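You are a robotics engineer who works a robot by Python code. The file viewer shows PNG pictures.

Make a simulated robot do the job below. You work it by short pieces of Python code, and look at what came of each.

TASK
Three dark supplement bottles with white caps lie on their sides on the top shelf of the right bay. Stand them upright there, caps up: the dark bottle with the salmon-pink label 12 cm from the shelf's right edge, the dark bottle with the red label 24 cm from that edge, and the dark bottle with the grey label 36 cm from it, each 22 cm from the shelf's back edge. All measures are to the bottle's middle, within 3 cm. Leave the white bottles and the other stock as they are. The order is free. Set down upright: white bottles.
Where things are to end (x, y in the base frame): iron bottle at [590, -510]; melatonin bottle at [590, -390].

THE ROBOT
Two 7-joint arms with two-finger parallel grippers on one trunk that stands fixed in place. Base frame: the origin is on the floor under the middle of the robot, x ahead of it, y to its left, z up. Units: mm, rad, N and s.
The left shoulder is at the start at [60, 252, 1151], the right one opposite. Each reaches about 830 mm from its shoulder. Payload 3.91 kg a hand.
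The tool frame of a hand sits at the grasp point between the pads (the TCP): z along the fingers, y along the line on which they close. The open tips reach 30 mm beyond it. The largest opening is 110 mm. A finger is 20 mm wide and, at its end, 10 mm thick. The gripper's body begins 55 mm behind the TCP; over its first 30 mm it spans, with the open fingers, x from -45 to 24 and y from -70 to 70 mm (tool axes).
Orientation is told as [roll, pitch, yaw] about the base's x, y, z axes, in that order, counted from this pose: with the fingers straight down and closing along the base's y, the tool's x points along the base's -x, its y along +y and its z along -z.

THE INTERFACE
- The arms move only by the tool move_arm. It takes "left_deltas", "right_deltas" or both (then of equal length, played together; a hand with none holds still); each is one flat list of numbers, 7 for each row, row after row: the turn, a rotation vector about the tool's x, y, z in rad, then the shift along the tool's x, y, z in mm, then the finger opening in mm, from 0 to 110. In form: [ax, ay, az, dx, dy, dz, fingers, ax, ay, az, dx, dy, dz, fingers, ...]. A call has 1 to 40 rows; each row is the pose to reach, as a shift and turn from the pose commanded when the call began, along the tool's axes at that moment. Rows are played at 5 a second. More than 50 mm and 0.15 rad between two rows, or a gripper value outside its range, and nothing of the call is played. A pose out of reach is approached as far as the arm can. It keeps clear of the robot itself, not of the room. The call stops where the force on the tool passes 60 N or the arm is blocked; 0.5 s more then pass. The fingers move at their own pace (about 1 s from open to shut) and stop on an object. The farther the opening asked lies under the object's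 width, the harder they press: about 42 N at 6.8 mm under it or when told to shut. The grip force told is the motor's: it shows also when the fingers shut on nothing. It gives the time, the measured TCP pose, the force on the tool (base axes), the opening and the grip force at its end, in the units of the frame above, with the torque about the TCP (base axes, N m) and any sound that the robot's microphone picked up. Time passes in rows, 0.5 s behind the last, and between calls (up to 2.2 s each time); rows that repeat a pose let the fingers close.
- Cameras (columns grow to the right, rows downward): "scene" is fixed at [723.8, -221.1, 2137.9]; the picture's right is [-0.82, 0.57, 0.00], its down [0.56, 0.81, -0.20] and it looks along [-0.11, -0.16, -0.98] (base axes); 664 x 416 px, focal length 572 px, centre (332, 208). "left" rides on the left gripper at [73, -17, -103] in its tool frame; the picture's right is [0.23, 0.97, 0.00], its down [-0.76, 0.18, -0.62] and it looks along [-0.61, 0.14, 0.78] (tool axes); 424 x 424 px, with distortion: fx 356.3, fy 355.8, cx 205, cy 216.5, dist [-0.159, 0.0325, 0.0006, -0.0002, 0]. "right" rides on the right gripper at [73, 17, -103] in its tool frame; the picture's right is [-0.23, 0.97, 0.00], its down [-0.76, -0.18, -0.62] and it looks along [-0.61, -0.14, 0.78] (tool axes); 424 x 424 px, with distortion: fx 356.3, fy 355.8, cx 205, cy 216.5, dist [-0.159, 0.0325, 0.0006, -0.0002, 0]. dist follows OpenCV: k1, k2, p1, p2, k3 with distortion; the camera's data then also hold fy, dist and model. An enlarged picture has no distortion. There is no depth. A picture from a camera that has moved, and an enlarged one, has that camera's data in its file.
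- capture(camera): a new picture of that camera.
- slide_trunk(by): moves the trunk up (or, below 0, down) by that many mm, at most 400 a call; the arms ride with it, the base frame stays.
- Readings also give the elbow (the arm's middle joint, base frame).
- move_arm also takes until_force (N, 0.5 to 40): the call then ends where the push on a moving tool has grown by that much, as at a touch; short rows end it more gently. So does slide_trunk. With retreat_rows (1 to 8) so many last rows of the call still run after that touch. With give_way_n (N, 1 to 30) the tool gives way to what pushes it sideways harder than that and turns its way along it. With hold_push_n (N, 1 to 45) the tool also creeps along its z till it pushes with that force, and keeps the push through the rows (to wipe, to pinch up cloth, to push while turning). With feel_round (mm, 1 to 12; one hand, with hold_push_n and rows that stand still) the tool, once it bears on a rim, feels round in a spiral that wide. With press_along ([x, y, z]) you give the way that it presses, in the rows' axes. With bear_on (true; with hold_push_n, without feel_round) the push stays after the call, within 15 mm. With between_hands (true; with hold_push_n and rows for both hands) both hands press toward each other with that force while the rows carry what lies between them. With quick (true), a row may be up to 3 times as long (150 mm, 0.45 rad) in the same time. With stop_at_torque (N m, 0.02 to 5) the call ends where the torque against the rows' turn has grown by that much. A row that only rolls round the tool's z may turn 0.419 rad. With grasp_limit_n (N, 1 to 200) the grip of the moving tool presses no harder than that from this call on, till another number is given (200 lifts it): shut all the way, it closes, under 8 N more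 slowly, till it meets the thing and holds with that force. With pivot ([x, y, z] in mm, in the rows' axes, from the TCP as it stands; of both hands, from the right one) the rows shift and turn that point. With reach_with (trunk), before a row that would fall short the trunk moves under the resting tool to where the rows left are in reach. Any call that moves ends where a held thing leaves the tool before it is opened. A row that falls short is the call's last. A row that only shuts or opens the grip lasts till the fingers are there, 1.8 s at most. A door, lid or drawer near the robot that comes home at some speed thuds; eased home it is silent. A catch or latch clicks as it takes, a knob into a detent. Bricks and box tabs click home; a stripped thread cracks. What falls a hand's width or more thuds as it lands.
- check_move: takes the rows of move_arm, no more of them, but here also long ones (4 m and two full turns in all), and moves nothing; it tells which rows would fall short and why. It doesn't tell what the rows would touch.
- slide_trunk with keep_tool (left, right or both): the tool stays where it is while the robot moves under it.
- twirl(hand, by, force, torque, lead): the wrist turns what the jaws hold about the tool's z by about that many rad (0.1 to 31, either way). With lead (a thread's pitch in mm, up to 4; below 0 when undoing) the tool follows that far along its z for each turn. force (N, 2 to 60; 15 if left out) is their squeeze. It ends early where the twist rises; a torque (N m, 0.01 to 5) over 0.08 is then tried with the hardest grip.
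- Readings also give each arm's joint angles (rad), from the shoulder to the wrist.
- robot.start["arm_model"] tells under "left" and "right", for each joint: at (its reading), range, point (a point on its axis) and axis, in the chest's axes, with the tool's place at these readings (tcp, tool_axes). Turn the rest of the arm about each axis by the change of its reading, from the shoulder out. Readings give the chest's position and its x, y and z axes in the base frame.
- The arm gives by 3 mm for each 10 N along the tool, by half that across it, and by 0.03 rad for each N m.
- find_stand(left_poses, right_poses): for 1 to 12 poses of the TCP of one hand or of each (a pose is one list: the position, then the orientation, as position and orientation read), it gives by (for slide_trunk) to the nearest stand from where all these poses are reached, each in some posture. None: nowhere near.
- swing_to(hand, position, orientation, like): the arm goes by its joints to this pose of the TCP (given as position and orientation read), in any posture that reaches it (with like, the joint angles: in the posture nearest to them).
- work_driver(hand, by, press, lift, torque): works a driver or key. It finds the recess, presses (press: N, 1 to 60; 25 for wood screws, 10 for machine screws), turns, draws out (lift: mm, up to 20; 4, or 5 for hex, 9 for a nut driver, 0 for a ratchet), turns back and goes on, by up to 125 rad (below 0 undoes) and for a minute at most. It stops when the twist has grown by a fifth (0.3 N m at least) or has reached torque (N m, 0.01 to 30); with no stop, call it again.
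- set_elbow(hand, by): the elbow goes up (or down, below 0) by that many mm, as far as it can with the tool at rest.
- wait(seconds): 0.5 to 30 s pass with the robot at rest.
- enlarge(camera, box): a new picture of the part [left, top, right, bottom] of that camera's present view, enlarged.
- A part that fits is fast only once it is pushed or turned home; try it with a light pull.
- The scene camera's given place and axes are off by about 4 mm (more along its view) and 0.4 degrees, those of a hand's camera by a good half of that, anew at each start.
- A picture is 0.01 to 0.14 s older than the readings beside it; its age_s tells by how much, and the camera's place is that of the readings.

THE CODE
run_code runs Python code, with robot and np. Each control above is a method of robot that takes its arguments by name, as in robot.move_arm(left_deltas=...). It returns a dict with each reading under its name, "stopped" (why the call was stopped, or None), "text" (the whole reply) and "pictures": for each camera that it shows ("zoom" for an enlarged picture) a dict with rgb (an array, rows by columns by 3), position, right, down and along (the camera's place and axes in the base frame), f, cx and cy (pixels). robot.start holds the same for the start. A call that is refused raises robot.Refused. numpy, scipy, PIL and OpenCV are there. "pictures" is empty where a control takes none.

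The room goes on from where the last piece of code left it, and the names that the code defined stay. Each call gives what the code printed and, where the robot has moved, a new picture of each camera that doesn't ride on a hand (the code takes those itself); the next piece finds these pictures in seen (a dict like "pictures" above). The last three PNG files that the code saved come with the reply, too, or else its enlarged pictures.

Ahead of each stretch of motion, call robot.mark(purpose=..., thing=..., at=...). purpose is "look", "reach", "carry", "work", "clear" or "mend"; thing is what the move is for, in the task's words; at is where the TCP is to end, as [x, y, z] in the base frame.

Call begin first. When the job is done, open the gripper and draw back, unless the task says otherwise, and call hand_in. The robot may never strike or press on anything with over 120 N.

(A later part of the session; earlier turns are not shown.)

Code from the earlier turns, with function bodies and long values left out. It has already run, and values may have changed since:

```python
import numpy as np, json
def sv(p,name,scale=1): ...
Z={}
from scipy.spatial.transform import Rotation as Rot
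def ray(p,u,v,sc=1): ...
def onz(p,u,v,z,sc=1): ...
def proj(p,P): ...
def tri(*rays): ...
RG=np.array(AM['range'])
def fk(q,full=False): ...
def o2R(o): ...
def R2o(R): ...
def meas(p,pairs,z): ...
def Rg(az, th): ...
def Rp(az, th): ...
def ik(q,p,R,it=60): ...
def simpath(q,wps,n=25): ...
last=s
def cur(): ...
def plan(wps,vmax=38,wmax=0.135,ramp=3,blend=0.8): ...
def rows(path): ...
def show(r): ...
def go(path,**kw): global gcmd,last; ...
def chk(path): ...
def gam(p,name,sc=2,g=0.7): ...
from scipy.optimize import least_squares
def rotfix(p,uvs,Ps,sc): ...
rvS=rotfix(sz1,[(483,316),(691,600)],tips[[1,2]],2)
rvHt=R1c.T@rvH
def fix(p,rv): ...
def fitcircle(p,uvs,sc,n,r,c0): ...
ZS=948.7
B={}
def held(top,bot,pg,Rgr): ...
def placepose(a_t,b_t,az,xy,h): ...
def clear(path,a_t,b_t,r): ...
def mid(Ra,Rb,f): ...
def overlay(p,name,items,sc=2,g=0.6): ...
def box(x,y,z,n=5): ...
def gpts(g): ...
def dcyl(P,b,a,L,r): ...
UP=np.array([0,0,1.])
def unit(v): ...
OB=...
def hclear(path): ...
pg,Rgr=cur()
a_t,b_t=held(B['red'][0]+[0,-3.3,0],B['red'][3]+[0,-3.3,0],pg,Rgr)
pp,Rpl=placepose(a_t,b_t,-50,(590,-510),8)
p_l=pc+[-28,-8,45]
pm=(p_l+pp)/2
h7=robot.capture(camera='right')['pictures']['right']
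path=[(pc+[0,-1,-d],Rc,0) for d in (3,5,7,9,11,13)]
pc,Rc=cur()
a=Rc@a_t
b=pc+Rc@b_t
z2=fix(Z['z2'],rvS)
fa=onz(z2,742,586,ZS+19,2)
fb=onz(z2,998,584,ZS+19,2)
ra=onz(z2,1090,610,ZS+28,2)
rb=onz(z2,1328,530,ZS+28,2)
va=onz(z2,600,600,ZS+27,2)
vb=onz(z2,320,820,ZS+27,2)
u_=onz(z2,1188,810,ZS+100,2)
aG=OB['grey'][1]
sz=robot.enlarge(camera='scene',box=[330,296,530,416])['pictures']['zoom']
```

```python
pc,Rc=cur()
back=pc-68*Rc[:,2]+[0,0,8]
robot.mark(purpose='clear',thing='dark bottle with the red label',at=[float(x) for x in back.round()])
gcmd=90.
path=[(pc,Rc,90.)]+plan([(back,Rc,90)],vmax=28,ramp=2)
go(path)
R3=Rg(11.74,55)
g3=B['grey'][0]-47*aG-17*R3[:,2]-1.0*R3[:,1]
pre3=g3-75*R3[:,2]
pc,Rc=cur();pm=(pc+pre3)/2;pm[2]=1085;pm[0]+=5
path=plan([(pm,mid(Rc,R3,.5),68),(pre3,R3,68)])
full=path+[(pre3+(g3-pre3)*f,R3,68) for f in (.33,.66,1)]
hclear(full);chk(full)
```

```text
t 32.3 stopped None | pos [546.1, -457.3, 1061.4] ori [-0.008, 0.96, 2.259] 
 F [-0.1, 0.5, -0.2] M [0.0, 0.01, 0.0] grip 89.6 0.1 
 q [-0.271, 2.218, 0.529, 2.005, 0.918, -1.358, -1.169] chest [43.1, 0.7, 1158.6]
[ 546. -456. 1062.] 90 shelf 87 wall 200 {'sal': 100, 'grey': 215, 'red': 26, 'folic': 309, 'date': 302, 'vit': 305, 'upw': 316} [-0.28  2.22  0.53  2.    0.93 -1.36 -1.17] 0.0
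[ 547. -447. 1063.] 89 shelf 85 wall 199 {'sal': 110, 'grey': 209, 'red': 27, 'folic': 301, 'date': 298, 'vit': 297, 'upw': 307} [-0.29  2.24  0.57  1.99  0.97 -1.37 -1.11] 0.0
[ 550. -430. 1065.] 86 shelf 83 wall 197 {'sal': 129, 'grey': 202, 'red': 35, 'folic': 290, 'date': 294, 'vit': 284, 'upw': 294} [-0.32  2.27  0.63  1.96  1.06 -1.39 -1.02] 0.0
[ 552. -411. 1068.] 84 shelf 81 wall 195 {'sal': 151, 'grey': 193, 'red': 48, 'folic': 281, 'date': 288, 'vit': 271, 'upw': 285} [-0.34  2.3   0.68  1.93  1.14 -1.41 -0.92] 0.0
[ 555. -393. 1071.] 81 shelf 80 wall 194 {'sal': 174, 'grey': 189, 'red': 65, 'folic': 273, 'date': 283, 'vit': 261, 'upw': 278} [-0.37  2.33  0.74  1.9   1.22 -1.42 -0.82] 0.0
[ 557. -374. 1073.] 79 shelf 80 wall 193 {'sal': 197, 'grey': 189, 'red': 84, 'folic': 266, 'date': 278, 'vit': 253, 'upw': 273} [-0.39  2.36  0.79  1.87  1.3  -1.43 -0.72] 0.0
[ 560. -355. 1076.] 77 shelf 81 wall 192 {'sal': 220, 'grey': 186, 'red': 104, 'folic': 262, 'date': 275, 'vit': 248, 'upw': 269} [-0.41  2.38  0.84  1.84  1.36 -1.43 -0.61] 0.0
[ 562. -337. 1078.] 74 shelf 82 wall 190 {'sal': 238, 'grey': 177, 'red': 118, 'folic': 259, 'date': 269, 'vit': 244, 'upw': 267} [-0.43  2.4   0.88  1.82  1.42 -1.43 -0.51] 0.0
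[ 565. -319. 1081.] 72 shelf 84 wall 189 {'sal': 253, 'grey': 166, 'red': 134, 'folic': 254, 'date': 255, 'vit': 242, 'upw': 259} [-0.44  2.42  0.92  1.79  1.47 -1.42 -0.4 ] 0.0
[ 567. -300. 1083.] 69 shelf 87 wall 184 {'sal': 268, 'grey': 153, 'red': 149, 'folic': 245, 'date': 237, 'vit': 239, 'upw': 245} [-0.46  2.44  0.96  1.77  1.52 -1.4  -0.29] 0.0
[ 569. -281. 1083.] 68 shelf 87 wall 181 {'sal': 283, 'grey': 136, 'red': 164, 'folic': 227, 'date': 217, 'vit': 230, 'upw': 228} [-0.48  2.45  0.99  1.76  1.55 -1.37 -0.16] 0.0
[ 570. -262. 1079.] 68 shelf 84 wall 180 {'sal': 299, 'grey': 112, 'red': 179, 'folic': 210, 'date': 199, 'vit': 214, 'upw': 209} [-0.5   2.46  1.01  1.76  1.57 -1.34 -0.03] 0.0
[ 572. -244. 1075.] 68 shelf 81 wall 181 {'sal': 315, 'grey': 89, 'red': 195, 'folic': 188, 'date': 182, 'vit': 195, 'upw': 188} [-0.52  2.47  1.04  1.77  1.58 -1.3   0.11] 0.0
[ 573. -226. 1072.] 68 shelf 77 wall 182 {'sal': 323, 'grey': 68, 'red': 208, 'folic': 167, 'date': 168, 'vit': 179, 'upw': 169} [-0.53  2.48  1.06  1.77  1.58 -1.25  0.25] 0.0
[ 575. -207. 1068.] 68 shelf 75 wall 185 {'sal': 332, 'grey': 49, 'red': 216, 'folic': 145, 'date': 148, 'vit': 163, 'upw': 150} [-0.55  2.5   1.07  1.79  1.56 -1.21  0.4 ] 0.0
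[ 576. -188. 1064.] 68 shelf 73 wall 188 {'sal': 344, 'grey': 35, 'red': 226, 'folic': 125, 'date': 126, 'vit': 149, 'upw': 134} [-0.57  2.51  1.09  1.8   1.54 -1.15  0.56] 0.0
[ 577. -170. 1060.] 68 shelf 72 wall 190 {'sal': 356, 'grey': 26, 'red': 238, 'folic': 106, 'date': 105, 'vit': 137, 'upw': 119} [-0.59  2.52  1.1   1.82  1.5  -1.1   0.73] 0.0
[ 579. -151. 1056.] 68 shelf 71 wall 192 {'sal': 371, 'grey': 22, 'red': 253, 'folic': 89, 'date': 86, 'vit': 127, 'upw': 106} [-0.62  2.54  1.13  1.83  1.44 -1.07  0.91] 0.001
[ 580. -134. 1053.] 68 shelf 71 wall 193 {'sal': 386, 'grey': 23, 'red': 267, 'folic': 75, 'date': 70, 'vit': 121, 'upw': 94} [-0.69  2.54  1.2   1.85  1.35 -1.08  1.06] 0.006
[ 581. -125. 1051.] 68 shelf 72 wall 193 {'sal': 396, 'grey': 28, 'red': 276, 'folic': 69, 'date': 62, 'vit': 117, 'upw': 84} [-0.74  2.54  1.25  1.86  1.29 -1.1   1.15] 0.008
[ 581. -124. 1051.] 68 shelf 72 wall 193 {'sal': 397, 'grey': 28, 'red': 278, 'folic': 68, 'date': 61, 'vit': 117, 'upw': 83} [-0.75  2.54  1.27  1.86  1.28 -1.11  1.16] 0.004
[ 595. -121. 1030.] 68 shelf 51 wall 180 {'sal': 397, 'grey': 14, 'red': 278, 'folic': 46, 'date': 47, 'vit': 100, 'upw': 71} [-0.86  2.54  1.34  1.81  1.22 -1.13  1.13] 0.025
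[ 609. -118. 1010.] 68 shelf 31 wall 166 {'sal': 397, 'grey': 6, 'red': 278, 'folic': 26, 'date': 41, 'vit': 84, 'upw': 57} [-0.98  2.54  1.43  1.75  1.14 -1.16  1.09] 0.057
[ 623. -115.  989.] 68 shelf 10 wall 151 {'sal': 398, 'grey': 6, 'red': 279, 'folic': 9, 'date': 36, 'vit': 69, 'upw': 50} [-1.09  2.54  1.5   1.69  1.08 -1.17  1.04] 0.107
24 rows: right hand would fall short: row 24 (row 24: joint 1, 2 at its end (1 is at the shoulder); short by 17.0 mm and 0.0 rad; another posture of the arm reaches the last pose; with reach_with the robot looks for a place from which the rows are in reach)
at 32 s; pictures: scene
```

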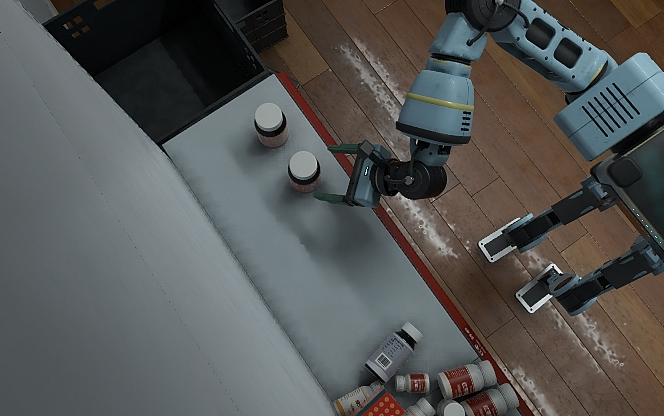

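```python
for th in (60,65,70,75,80):
    R3=Rg(11.74,th)
    g3=B['grey'][0]-48*aG-16*R3[:,2]-1.0*R3[:,1]
    pre3=g3-75*R3[:,2]
    pc,Rc=cur();pm=(pc+pre3)/2;pm[2]=1085;pm[0]+=5
    path=plan([(pm,mid(Rc,R3,.5),68),(pre3,R3,68)])
    for ex in (0,8):
        full=path+[(pre3+(g3-pre3)*f-[0,0,ex*f],R3,68) for f in (.2,.4,.6,.8,1)]
        print(th,ex,end=' ');chk(full)
```

```text
60 0 26 rows: right hand would fall short: row 23, 24, 25, 26 (row 23: joint 2 at its end (1 is at the shoulder); short by 15.0 mm and 0.0 rad; another posture of the arm reaches the last pose; with reach_with the robot looks for a place from which the rows are in reach)
60 8 26 rows: right hand would fall short: row 23, 24, 25, 26 (row 23: joint 2 at its end (1 is at the shoulder); short by 15.0 mm and 0.0 rad; another posture of the arm reaches the last pose; with reach_with the robot looks for a place from which the rows are in reach)
65 0 26 rows: right hand would fall short: row 18, 19, 20, 21, 22, 23, 24, 25, 26 (row 18: joint 2 at its end (1 is at the shoulder); short by 9.0 mm and 0.052 rad; another posture of the arm reaches the last pose; with reach_with the robot looks for a place from which the rows are in reach)
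65 8 26 rows: right hand would fall short: row 18, 19, 20, 21, 22, 23, 24, 25, 26 (row 18: joint 2 at its end (1 is at the shoulder); short by 9.0 mm and 0.052 rad; another posture of the arm reaches the last pose; with reach_with the robot looks for a place from which the rows are in reach)
70 0 26 rows: right hand would fall short: row 15, 16, 17, 18, 19, 20, 21, 22, 23, 24, 25, 26 (row 15: joint 2 at its end (1 is at the shoulder); short by 10.0 mm and 0.052 rad; another posture of the arm reaches the last pose; with reach_with the robot looks for a place from which the rows are in reach)
70 8 26 rows: right hand would fall short: row 15, 16, 17, 18, 19, 20, 21, 22, 23, 24, 25, 26 (row 15: joint 2 at its end (1 is at the shoulder); short by 10.0 mm and 0.052 rad; another posture of the arm reaches the last pose; with reach_with the robot looks for a place from which the rows are in reach)
75 0 25 rows: right hand would fall short: row 13, 14, 15, 16, 17, 18, 19, 20, 21, 22, 23, 24, 25 (row 13: joint 2 at its end (1 is at the shoulder); short by 20.0 mm and 0.122 rad; another posture of the arm reaches the last pose; with reach_with the robot looks for a place from which the rows are in reach)
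75 8 25 rows: right hand would fall short: row 13, 14, 15, 16, 17, 18, 19, 20, 21, 22, 23, 24, 25 (row 13: joint 2 at its end (1 is at the shoulder); short by 20.0 mm and 0.122 rad; another posture of the arm reaches the last pose; with reach_with the robot looks for a place from which the rows are in reach)
80 0 25 rows: right hand would fall short: row 11, 12, 13, 14, 15, 16, 17, 18, 19, 20, 21, 22, 23, 24, 25 (row 11: joint 2 at its end (1 is at the shoulder); short by 5.0 mm and 0.017 rad; another posture of the arm reaches the last pose; with reach_with the robot looks for a place from which the rows are in reach)
80 8 25 rows: right hand would fall short: row 11, 12, 13, 14, 15, 16, 17, 18, 19, 20, 21, 22, 23, 24, 25 (row 11: joint 2 at its end (1 is at the shoulder); short by 5.0 mm and 0.017 rad; another posture of the arm reaches the last pose; with reach_with the robot looks for a place from which the rows are in reach)
at 32 s; pictures: scene
```

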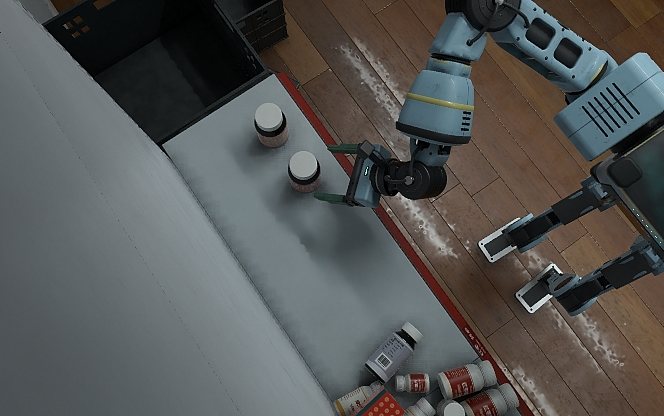

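```python
for th in (50,46,42,38):
    R3=Rg(11.74,th)
    g3=B['grey'][0]-48*aG-15*R3[:,2]-1.0*R3[:,1]
    pre3=g3-70*R3[:,2]+[0,0,8]
    pc,Rc=cur();pm=(pc+pre3)/2;pm[2]=1075;pm[0]+=0
    path=plan([(pm,mid(Rc,R3,.5),68),(pre3,R3,68)])
    for ex in (0,10):
        full=path+[(pre3+(g3-pre3)*f+ex*f*np.array([.5,.5,-1]),R3,68) for f in (.2,.4,.6,.8,1)]
        print(th,ex,end=' ');chk(full)
    # is there an exact solution near this posture?
    def res(q):
        p,R=fk(q);return np.r_[(p-g3)/300,Rot.from_matrix(R@R3.T).as_rotvec(),0.002*(q[1]-2.3),0.002*(q[0]+0.9)]
    f=least_squares(res,[-1,2.5,1.4,1.7,1.1,-1.1,1.1],bounds=(RG[:,0]+.01,RG[:,1]-.01));print('   ',f.x,(f.fun[:3]*300).round(1))
```

```text
50 0 26 rows: every row is in reach
50 10 26 rows: right hand would fall short: row 26 (row 26: joint 1, 2 at its end (1 is at the shoulder); short by 10.0 mm and 0.0 rad; another posture of the arm reaches the last pose; with reach_with the robot looks for a place from which the rows are in reach)
    [-1.142  2.556  1.54   1.744  0.942 -1.156  1.095] [-0.8 -1.4  0.1]
46 0 27 rows: every row is in reach
46 10 27 rows: every row is in reach
    [-1.029  2.556  1.365  1.782  0.89  -1.047  1.24 ] [-0. -0.  0.]
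42 0 27 rows: every row is in reach
42 10 27 rows: every row is in reach
    [-0.979  2.554  1.27   1.822  0.791 -0.991  1.363] [-0. -0.  0.]
38 0 27 rows: every row is in reach
38 10 27 rows: every row is in reach
    [-0.972  2.547  1.23   1.856  0.672 -0.976  1.462] [-0. -0.  0.]
at 32 s; pictures: scene
```

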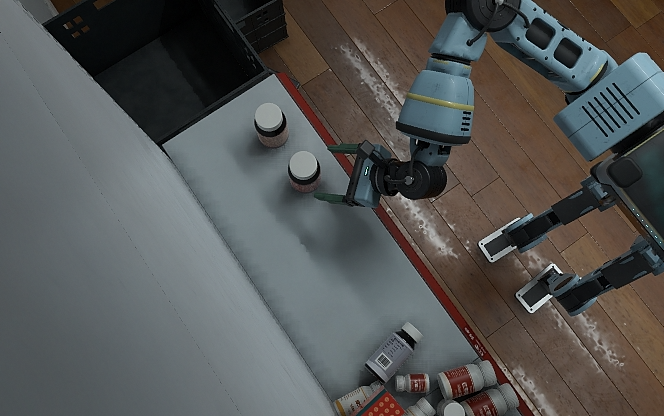

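```python
R3=Rg(11.74,45)
g3=B['grey'][0]-47*aG-16*R3[:,2]-1.0*R3[:,1]
pre3=g3-70*R3[:,2]+[0,0,12]
pc,Rc=cur();pm=(pc+pre3)/2;pm[2]=1080
path=plan([(pm,mid(Rc,R3,.52),68),(pre3,R3,68)])
full=path+[(pre3+(g3-pre3)*f,R3,68) for f in (.33,.66,1)]
def minclear(path):
    m={k:999 for k in list(OB)+['shelf']}
    for p,R,g in path:
        P=np.r_[gpts(g)]@R.T+p;m['shelf']=min(m['shelf'],int(P[:,2].min()-ZS))
        for k,o in OB.items(): m[k]=min(m[k],int(dcyl(P,*o)))
    return m
m=minclear(path);print(m,minclear(full[-3:]));c=chk(full)
if min(m.values())>=15 and 'every row is in reach' in c['text']:
    robot.mark(purpose='reach',thing='dark bottle with the grey label',at=[float(x) for x in g3.round()])
    go(path);pc,Rc=cur();print('err',pc-pre3)
    h8=robot.capture(camera='right')['pictures']['right']
    its=[(B['grey'][3],aG,26.6),(B['grey'][2],aG,26.6),(B['grey'][0],aG,21.5)]
    overlay(fix(h8,Rc@rvHt),'a.png',its,3,0.7)
    sz8=robot.enlarge(camera='scene',box=[350,280,480,400])['pictures']['zoom']
    hw=last['right_grip_width']/2+.6
    overlay(fix(sz8,rvS),'b.png',its+[(pc+Rc@[-10,y,30],UP,0.3) for y in(-hw,hw)])
```

```text
{'sal': 100, 'grey': 22, 'red': 26, 'folic': 71, 'date': 62, 'vit': 122, 'upw': 85, 'shelf': 69} {'sal': 395, 'grey': 6, 'red': 277, 'folic': 9, 'date': 36, 'vit': 68, 'upw': 55, 'shelf': 9}
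25 rows: every row is in reach
t 36.8 stopped None | pos [572.7, -125.9, 1046.1] ori [-0.001, -0.789, 0.206] 
 F [0.1, -0.1, 0.0] M [0.01, 0.01, -0.02] grip 68.6 0.1 
 q [-0.705, 2.503, 1.166, 2.012, 1.007, -1.031, 1.405] chest [43.0, 0.6, 1158.4]
err [-0.139 -0.633 -2.011]
at 37 s; pictures: scene, a.png, b.png
```

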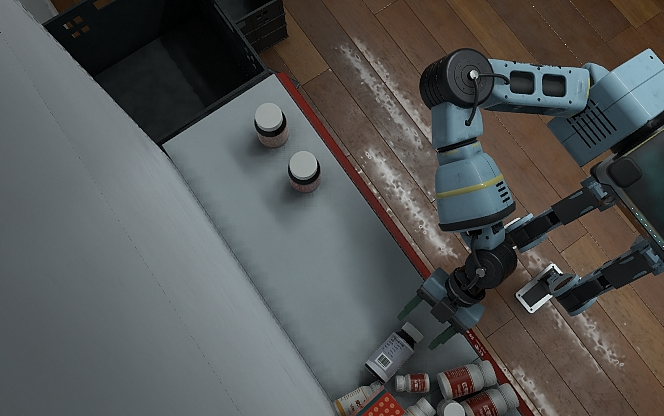

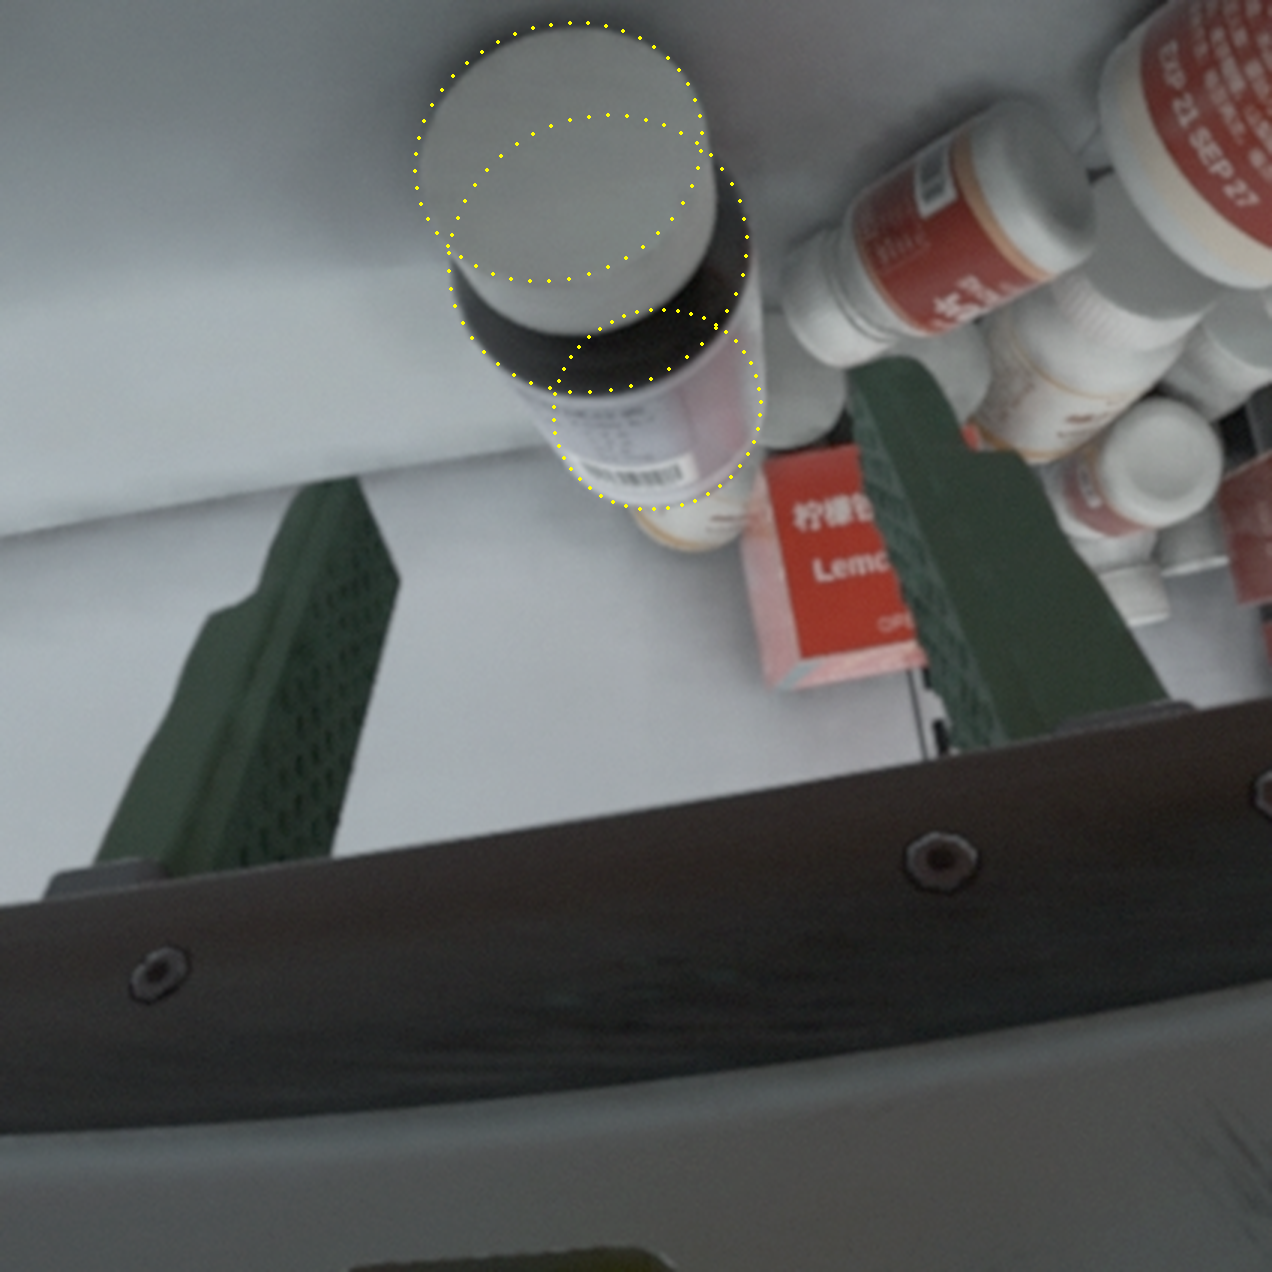

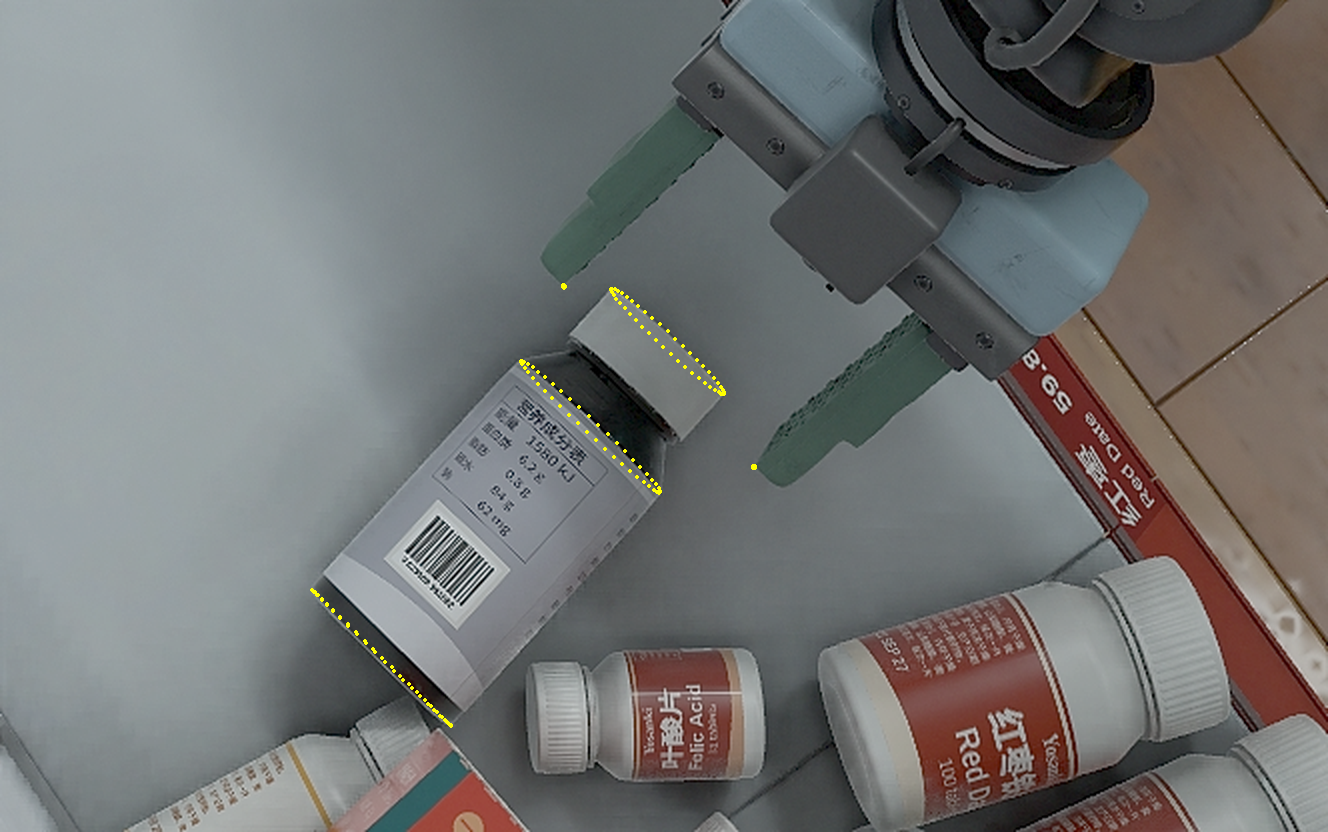

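```python
g3=B['grey'][0]-47.5*aG-16*R3[:,2]-0.3*R3[:,1]+[0,0,0.5]
path=plan([(g3,R3,68)],vmax=20,ramp=2);chk(path)
r=go(path)
pc,Rc=cur();print('err',pc-g3,Rot.from_matrix(Rc@R3.T).as_rotvec())
if r['stopped'] is None and np.linalg.norm(pc-g3)<4:
    go([(pc,Rc,0.)])
pg,Rgr=cur()
h9=robot.capture(camera='right')['pictures']['right'];overlay(fix(h9,Rgr@rvHt),'a.png',its,2,0.7)
sz9=robot.enlarge(camera='scene',box=[340,310,460,416])['pictures']['zoom'];overlay(fix(sz9,rvS),'b.png',its)
```

```text
6 rows: every row is in reach
t 38.5 stopped None | pos [621.0, -114.6, 986.6] ori [-0.003, -0.789, 0.207] 
 F [0.9, -1.0, 0.6] M [0.04, 0.01, -0.01] grip 68.6 0.1 
 q [-0.97, 2.559, 1.299, 1.812, 0.874, -1.021, 1.302] chest [42.9, 0.8, 1156.7]
err [-0.648 -0.191 -0.514] [-0.001 -0.004 -0.   ]
t 39.5 stopped None | pos [621.1, -114.9, 986.7] ori [0.002, -0.783, 0.203] 
 F [-0.9, -0.9, 0.6] M [-0.01, 0.01, 0.0] grip 52.8 42.2 
 q [-0.969, 2.557, 1.299, 1.81, 0.885, -1.018, 1.299] chest [42.8, 0.8, 1156.7]
at 40 s; pictures: scene, a.png, b.png
```

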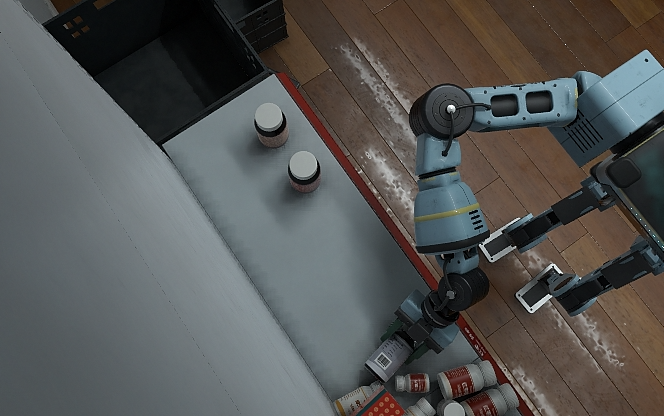

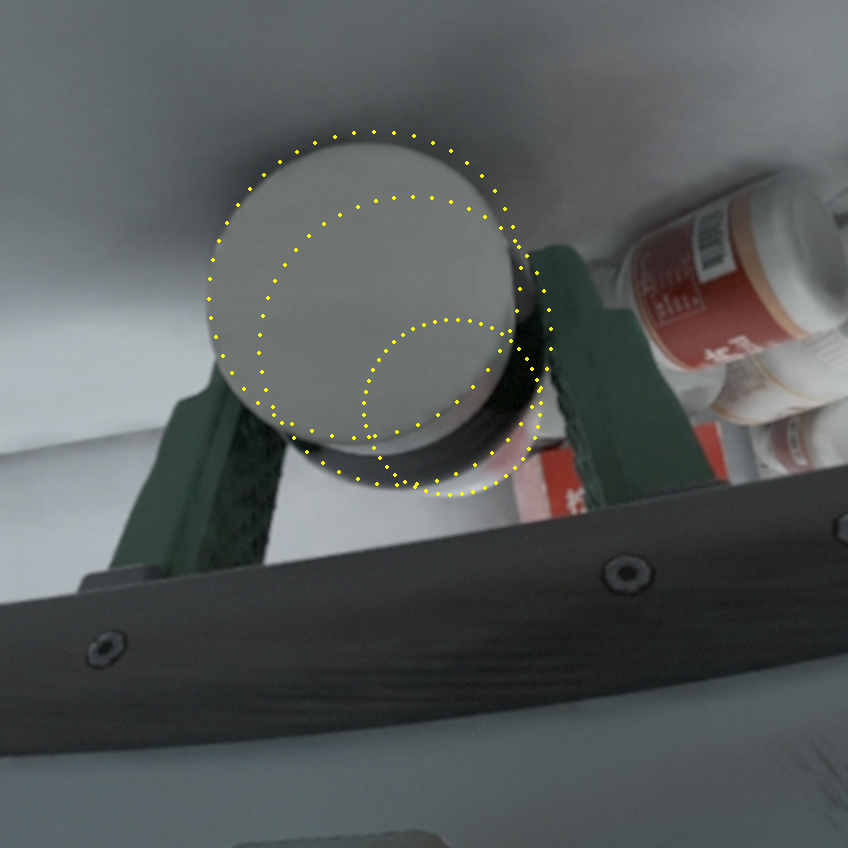

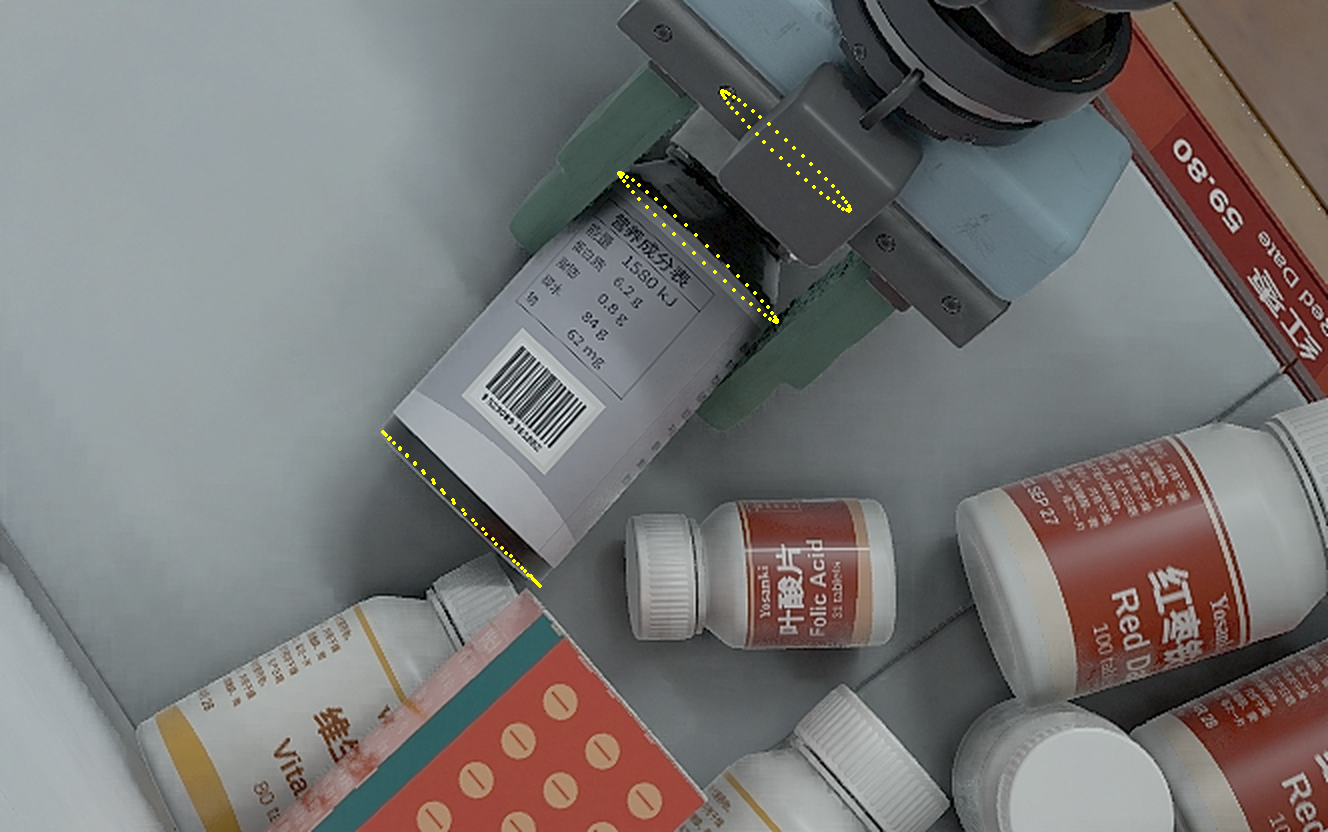

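```python
a_t,b_t=held(B['grey'][0]+[0,-.5,.4],B['grey'][3]+[0,-.5,.2],pg,Rgr);print(a_t,b_t)
OB.pop('grey',None)
pp,Rpl=placepose(a_t,b_t,-35,(590,-390),9)
pc,Rc=cur()
p_a=pc+[-14,-14,12]
p_l=pc+[-24,-45,40]
pm=(p_l+pp)/2;pm[2]=1065
path=plan([(p_a,Rc,0,0.4),(p_l,mid(Rc,Rpl,.04),0,0.7),(pm,mid(Rc,Rpl,.5),0),(pp+[0,9,20],mid(Rc,Rpl,.95),0),(pp,Rpl,0,0.7)])
clear(path,a_t,b_t,27);print(minclear(path+[(pp-[0,0,9],Rpl,84)]));chk(path)
```

```text
[ 0.708 -0.    -0.707] [-52.552   0.205  68.103]
[ 621. -115.  987.] bot [704. -98. 976.] zmin 0 xmax 710 ymin -124 ymax -71 cam [ 495. -124. 1009.] [-1.03  2.54  1.36  1.8   0.87 -1.05  1.26] 0.024
[ 616. -120.  991.] bot [ 700. -102.  980.] zmin 4 xmax 705 ymin -129 ymax -76 cam [ 491. -129. 1013.] [-1.02  2.53  1.36  1.83  0.87 -1.05  1.26] 0.0
[ 608. -130. 1000.] bot [ 691. -112.  989.] zmin 13 xmax 697 ymin -139 ymax -86 cam [ 483. -140. 1022.] [-1.    2.49  1.36  1.87  0.89 -1.06  1.24] 0.0
[ 601. -147. 1015.] bot [ 684. -126. 1002.] zmin 26 xmax 691 ymin -152 ymax -100 cam [ 477. -160. 1038.] [-0.95  2.44  1.36  1.9   0.95 -1.07  1.16] 0.0
[ 597. -163. 1027.] bot [ 678. -139. 1011.] zmin 36 xmax 687 ymin -164 ymax -113 cam [ 474. -182. 1052.] [-0.91  2.4   1.35  1.91  1.03 -1.07  1.02] 0.0
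[ 596. -176. 1032.] bot [ 674. -147. 1013.] zmin 37 xmax 685 ymin -172 ymax -122 cam [ 475. -203. 1063.] [-0.87  2.38  1.32  1.91  1.1  -1.07  0.85] 0.0
[ 595. -189. 1037.] bot [ 670. -154. 1013.] zmin 37 xmax 683 ymin -179 ymax -130 cam [ 478. -224. 1072.] [-0.83  2.37  1.3   1.89  1.17 -1.08  0.67] 0.0
[ 594. -202. 1041.] bot [ 665. -163. 1012.] zmin 37 xmax 680 ymin -186 ymax -140 cam [ 481. -243. 1083.] [-0.8   2.36  1.28  1.87  1.23 -1.1   0.5 ] 0.0
[ 593. -215. 1045.] bot [ 660. -173. 1011.] zmin 37 xmax 677 ymin -195 ymax -150 cam [ 485. -261. 1093.] [-0.77  2.35  1.27  1.86  1.27 -1.12  0.33] 0.0
[ 592. -227. 1050.] bot [ 654. -183. 1010.] zmin 36 xmax 673 ymin -205 ymax -161 cam [ 489. -279. 1105.] [-0.74  2.34  1.25  1.85  1.31 -1.15  0.17] 0.0
[ 591. -240. 1054.] bot [ 649. -194. 1009.] zmin 36 xmax 669 ymin -216 ymax -173 cam [ 495. -295. 1116.] [-0.72  2.33  1.23  1.83  1.34 -1.18  0.01] 0.0
[ 590. -253. 1058.] bot [ 643. -207. 1008.] zmin 36 xmax 664 ymin -228 ymax -186 cam [ 500. -310. 1128.] [-0.69  2.33  1.22  1.82  1.36 -1.22 -0.14] 0.0
[ 590. -265. 1063.] bot [ 636. -220. 1006.] zmin 36 xmax 659 ymin -241 ymax -199 cam [ 506. -323. 1139.] [-0.67  2.32  1.2   1.81  1.37 -1.25 -0.28] 0.0
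[ 589. -278. 1065.] bot [ 630. -234. 1003.] zmin 34 xmax 654 ymin -256 ymax -213 cam [ 512. -335. 1148.] [-0.65  2.32  1.18  1.81  1.36 -1.27 -0.42] 0.0
[ 588. -290. 1065.] bot [ 624. -249.  998.] zmin 31 xmax 649 ymin -271 ymax -227 cam [ 518. -345. 1155.] [-0.64  2.31  1.16  1.81  1.35 -1.29 -0.55] 0.0
[ 587. -302. 1064.] bot [ 618. -264.  994.] zmin 28 xmax 644 ymin -287 ymax -242 cam [ 524. -354. 1162.] [-0.62  2.3   1.13  1.81  1.33 -1.31 -0.67] 0.0
[ 586. -314. 1064.] bot [ 613. -281.  989.] zmin 26 xmax 639 ymin -304 ymax -257 cam [ 529. -362. 1168.] [-0.61  2.29  1.11  1.82  1.3  -1.32 -0.8 ] 0.0
[ 585. -326. 1064.] bot [ 607. -298.  986.] zmin 24 xmax 634 ymin -322 ymax -273 cam [ 535. -368. 1173.] [-0.59  2.28  1.08  1.83  1.27 -1.33 -0.92] 0.0
[ 584. -337. 1064.] bot [ 603. -316.  983.] zmin 23 xmax 629 ymin -341 ymax -290 cam [ 540. -374. 1178.] [-0.58  2.27  1.05  1.85  1.24 -1.34 -1.03] 0.0
[ 583. -349. 1063.] bot [ 598. -334.  980.] zmin 24 xmax 625 ymin -360 ymax -308 cam [ 544. -378. 1181.] [-0.56  2.25  1.02  1.86  1.2  -1.34 -1.15] 0.0
[ 582. -361. 1063.] bot [ 595. -353.  979.] zmin 24 xmax 622 ymin -379 ymax -326 cam [ 548. -382. 1184.] [-0.55  2.23  0.99  1.88  1.15 -1.33 -1.27] 0.0
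[ 581. -372. 1060.] bot [ 592. -371.  975.] zmin 23 xmax 619 ymin -397 ymax -344 cam [ 551. -385. 1183.] [-0.53  2.22  0.96  1.9   1.1  -1.32 -1.37] 0.0
[ 581. -380. 1051.] bot [ 590. -384.  965.] zmin 16 xmax 617 ymin -410 ymax -357 cam [ 553. -385. 1175.] [-0.54  2.2   0.93  1.91  1.05 -1.3  -1.44] 0.0
[ 581. -383. 1044.] bot [ 590. -389.  959.] zmin 10 xmax 617 ymin -416 ymax -362 cam [ 554. -385. 1168.] [-0.54  2.2   0.91  1.92  1.01 -1.29 -1.46] 0.0
[ 581. -384. 1043.] bot [ 590. -390.  958.] zmin 9 xmax 617 ymin -417 ymax -363 cam [ 554. -385. 1167.] [-0.55  2.2   0.91  1.92  1.01 -1.29 -1.46] 0.0
{'sal': 155, 'red': 36, 'folic': 16, 'date': 45, 'vit': 66, 'upw': 56, 'shelf': 10}
25 rows: every row is in reach
at 40 s; pictures: scene
```

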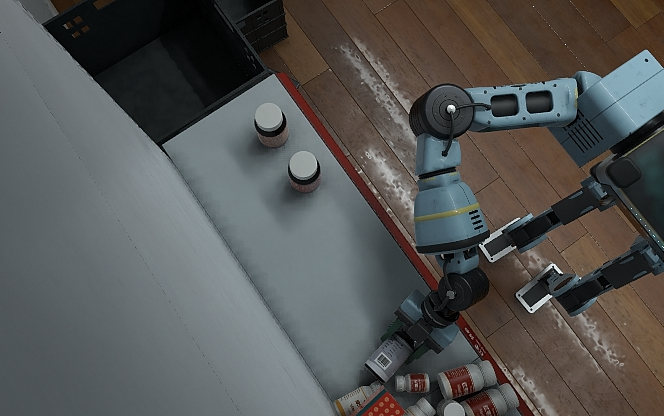

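```python
robot.mark(purpose='carry',thing='dark bottle with the grey label',at=[float(x) for x in (pp-[0,0,9]).round()])
r=go(path)
pc,Rc=cur();a=Rc@a_t;b=pc+Rc@b_t;print('axis',a,'bot',b)
it2=[(b+3*a,a,26.6),(b+121*a,a,21.5)]
h10=robot.capture(camera='right')['pictures']['right'];overlay(fix(h10,Rc@rvHt),'a.png',it2,2,0.7)
sz=robot.enlarge(camera='scene',box=[270,140,410,260])['pictures']['zoom'];overlay(fix(sz,rvS),'b.png',it2)
```

```text
t 44.8 stopped None | pos [580.8, -381.6, 1044.2] ori [0.001, 0.787, 2.533] 
 F [1.4, -0.4, -1.0] M [-0.02, 0.0, -0.01] grip 52.8 41.9 
 q [-0.487, 2.227, 0.831, 1.927, 1.035, -1.258, -1.438] chest [43.6, -0.2, 1158.8]
axis [-0.     0.001  1.   ] bot [ 589.777 -388.189  958.902]
at 45 s; pictures: scene, a.png, b.png
```

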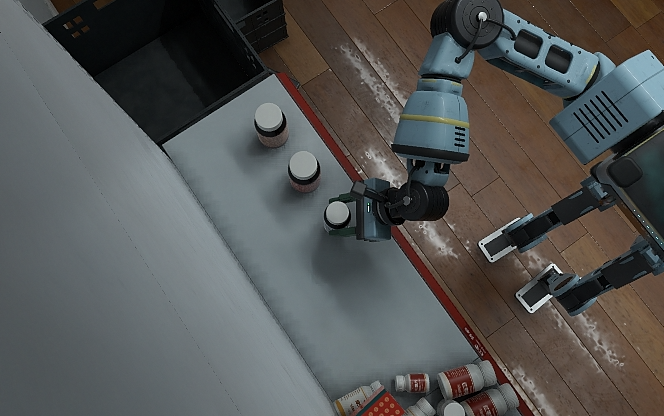

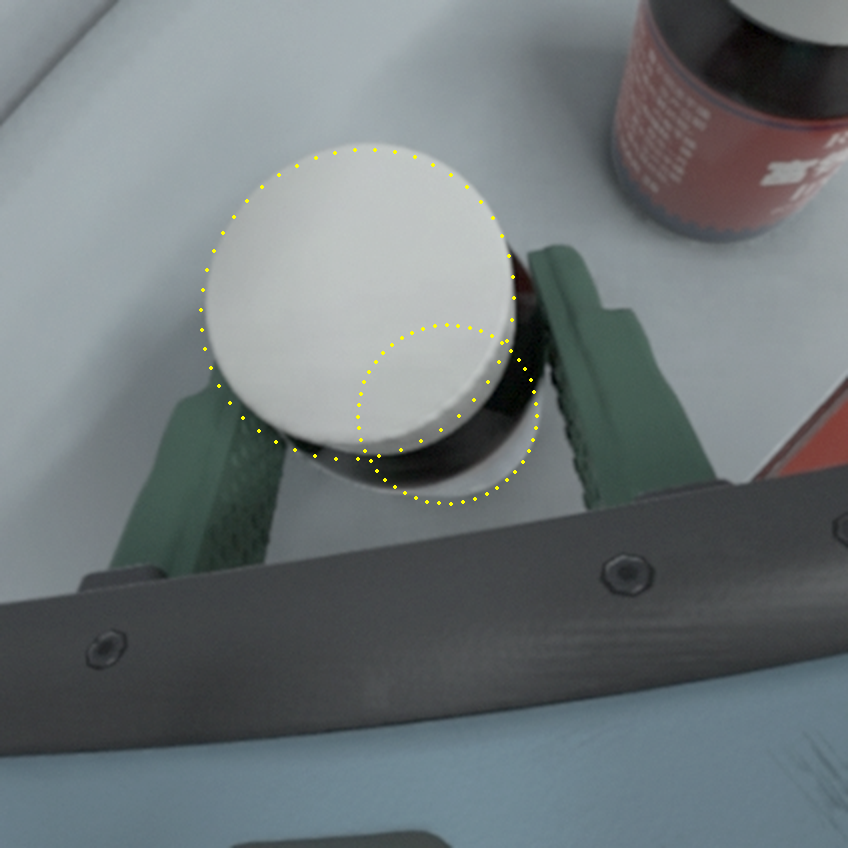

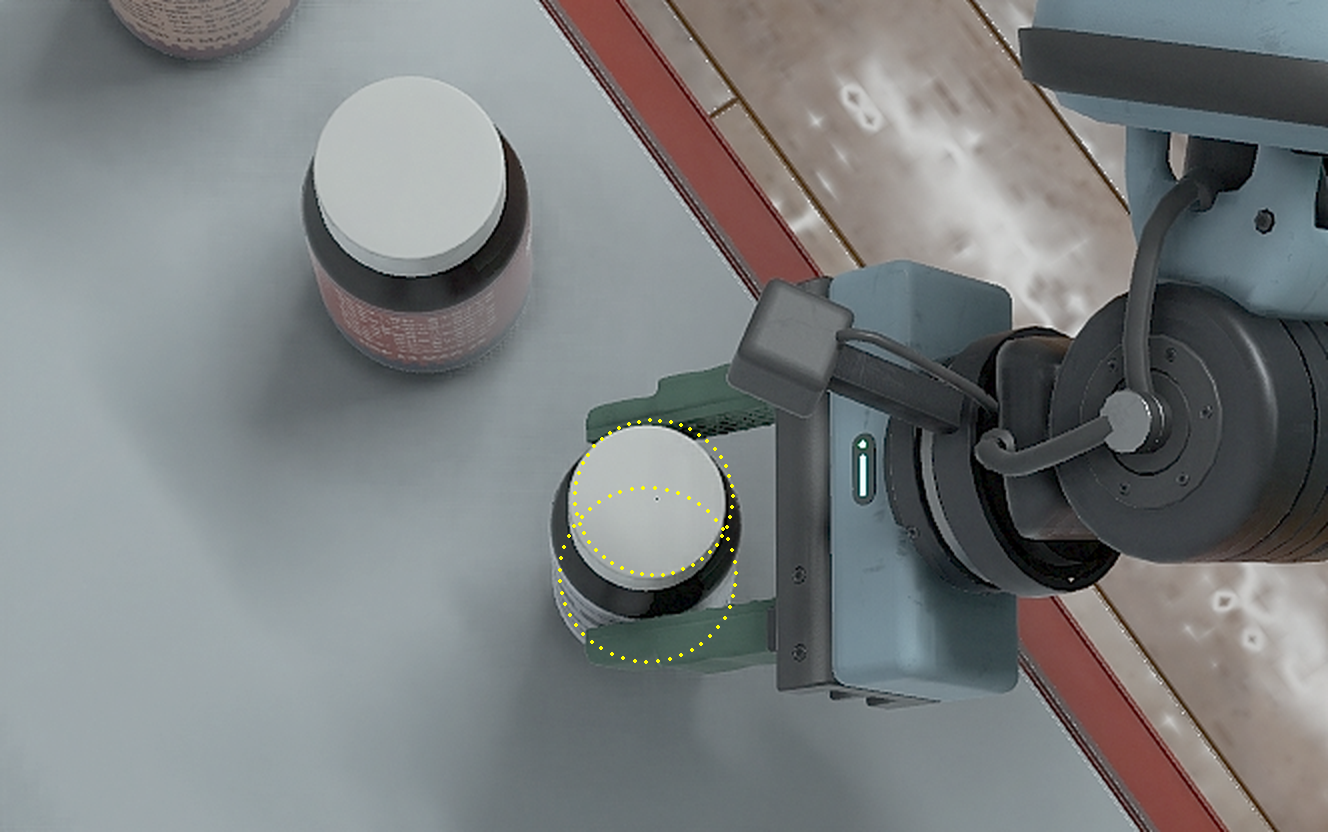

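```python
pc,Rc=cur()
path=[(pc+[-0.5,-1.5,-d],Rc,0) for d in (4,7,9,11,13,15,17)]
r=go(path,until_force=3)
pc,Rc=cur();a=Rc@a_t;b=pc+Rc@b_t;print('axis',a,'bot',b)
if r['stopped'] and abs(b[2]-949.3)<3:
    OB['grey']=(np.array([b[0],b[1],ZS]),UP,121,27)
    b1=pc-65*Rc[:,2];b2=b1+[-60,0,50]
    gcmd=84.
    path=[(pc,Rc,84.)]+plan([(b1,Rc,84),(b2,Rc,84)],vmax=28,ramp=2)
    print(minclear(path));c=chk(path)
    if 'every row is in reach' in c['text']:
        robot.mark(purpose='clear',thing='dark bottle with the grey label',at=[float(x) for x in b2.round()])
        go(path)
sz=robot.enlarge(camera='scene',box=[150,60,400,260])['pictures']['zoom']
overlay(fix(sz,rvS),'a.png',[(np.array([590,y,ZS+h]),UP,r_) for y,h,r_ in[(-630,115.5,26.8),(-510,115.5,26.8),(-390,121,21.5)]])
szf=robot.enlarge(camera='scene',box=[330,306,440,416])['pictures']['zoom'];sv(szf,'b.png',2)
hf=robot.capture(camera='right')['pictures']['right'];gam(hf,'c.png')
print('shelf corners',onz(fix(Z['z3'],rvS),193,660,ZS,2),onz(fix(Z['z3'],rvS),969,166,ZS,2))
```

```text
t 46.4 stopped stopped in row 5 (right hand): the force on the tool changed by as much as was asked; the commanded pose now lies on the row's line, as far along as the tool got | pos [581.2, -382.6, 1036.3] ori [-0.002, 0.789, 2.531] 
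 F [0.9, 0.3, -0.5] M [0.02, -0.03, 0.0] grip 52.8 41.8 
 q [-0.497, 2.227, 0.819, 1.932, 1.014, -1.246, -1.419] chest [43.4, -0.2, 1158.8]
axis [-0.003  0.001  1.   ] bot [ 590.421 -389.137  951.024]
{'sal': 156, 'red': 37, 'folic': 245, 'date': 259, 'vit': 242, 'upw': 277, 'grey': 14, 'shelf': 59}
9 rows: every row is in reach
t 49.0 stopped None | pos [483.3, -359.0, 1133.3] ori [-0.002, 0.789, 2.531] 
 F [-0.5, 0.3, 0.3] M [-0.01, -0.01, 0.03] grip 83.7 0.1 
 q [-0.192, 2.1, 0.892, 2.238, 1.222, -1.522, -1.449] chest [42.5, -0.1, 1157.9]
shelf corners [ 804.984 -747.409  948.7  ] [ 513.017 -748.592  948.7  ]
at 49 s; pictures: scene, a.png, b.png, c.png
```

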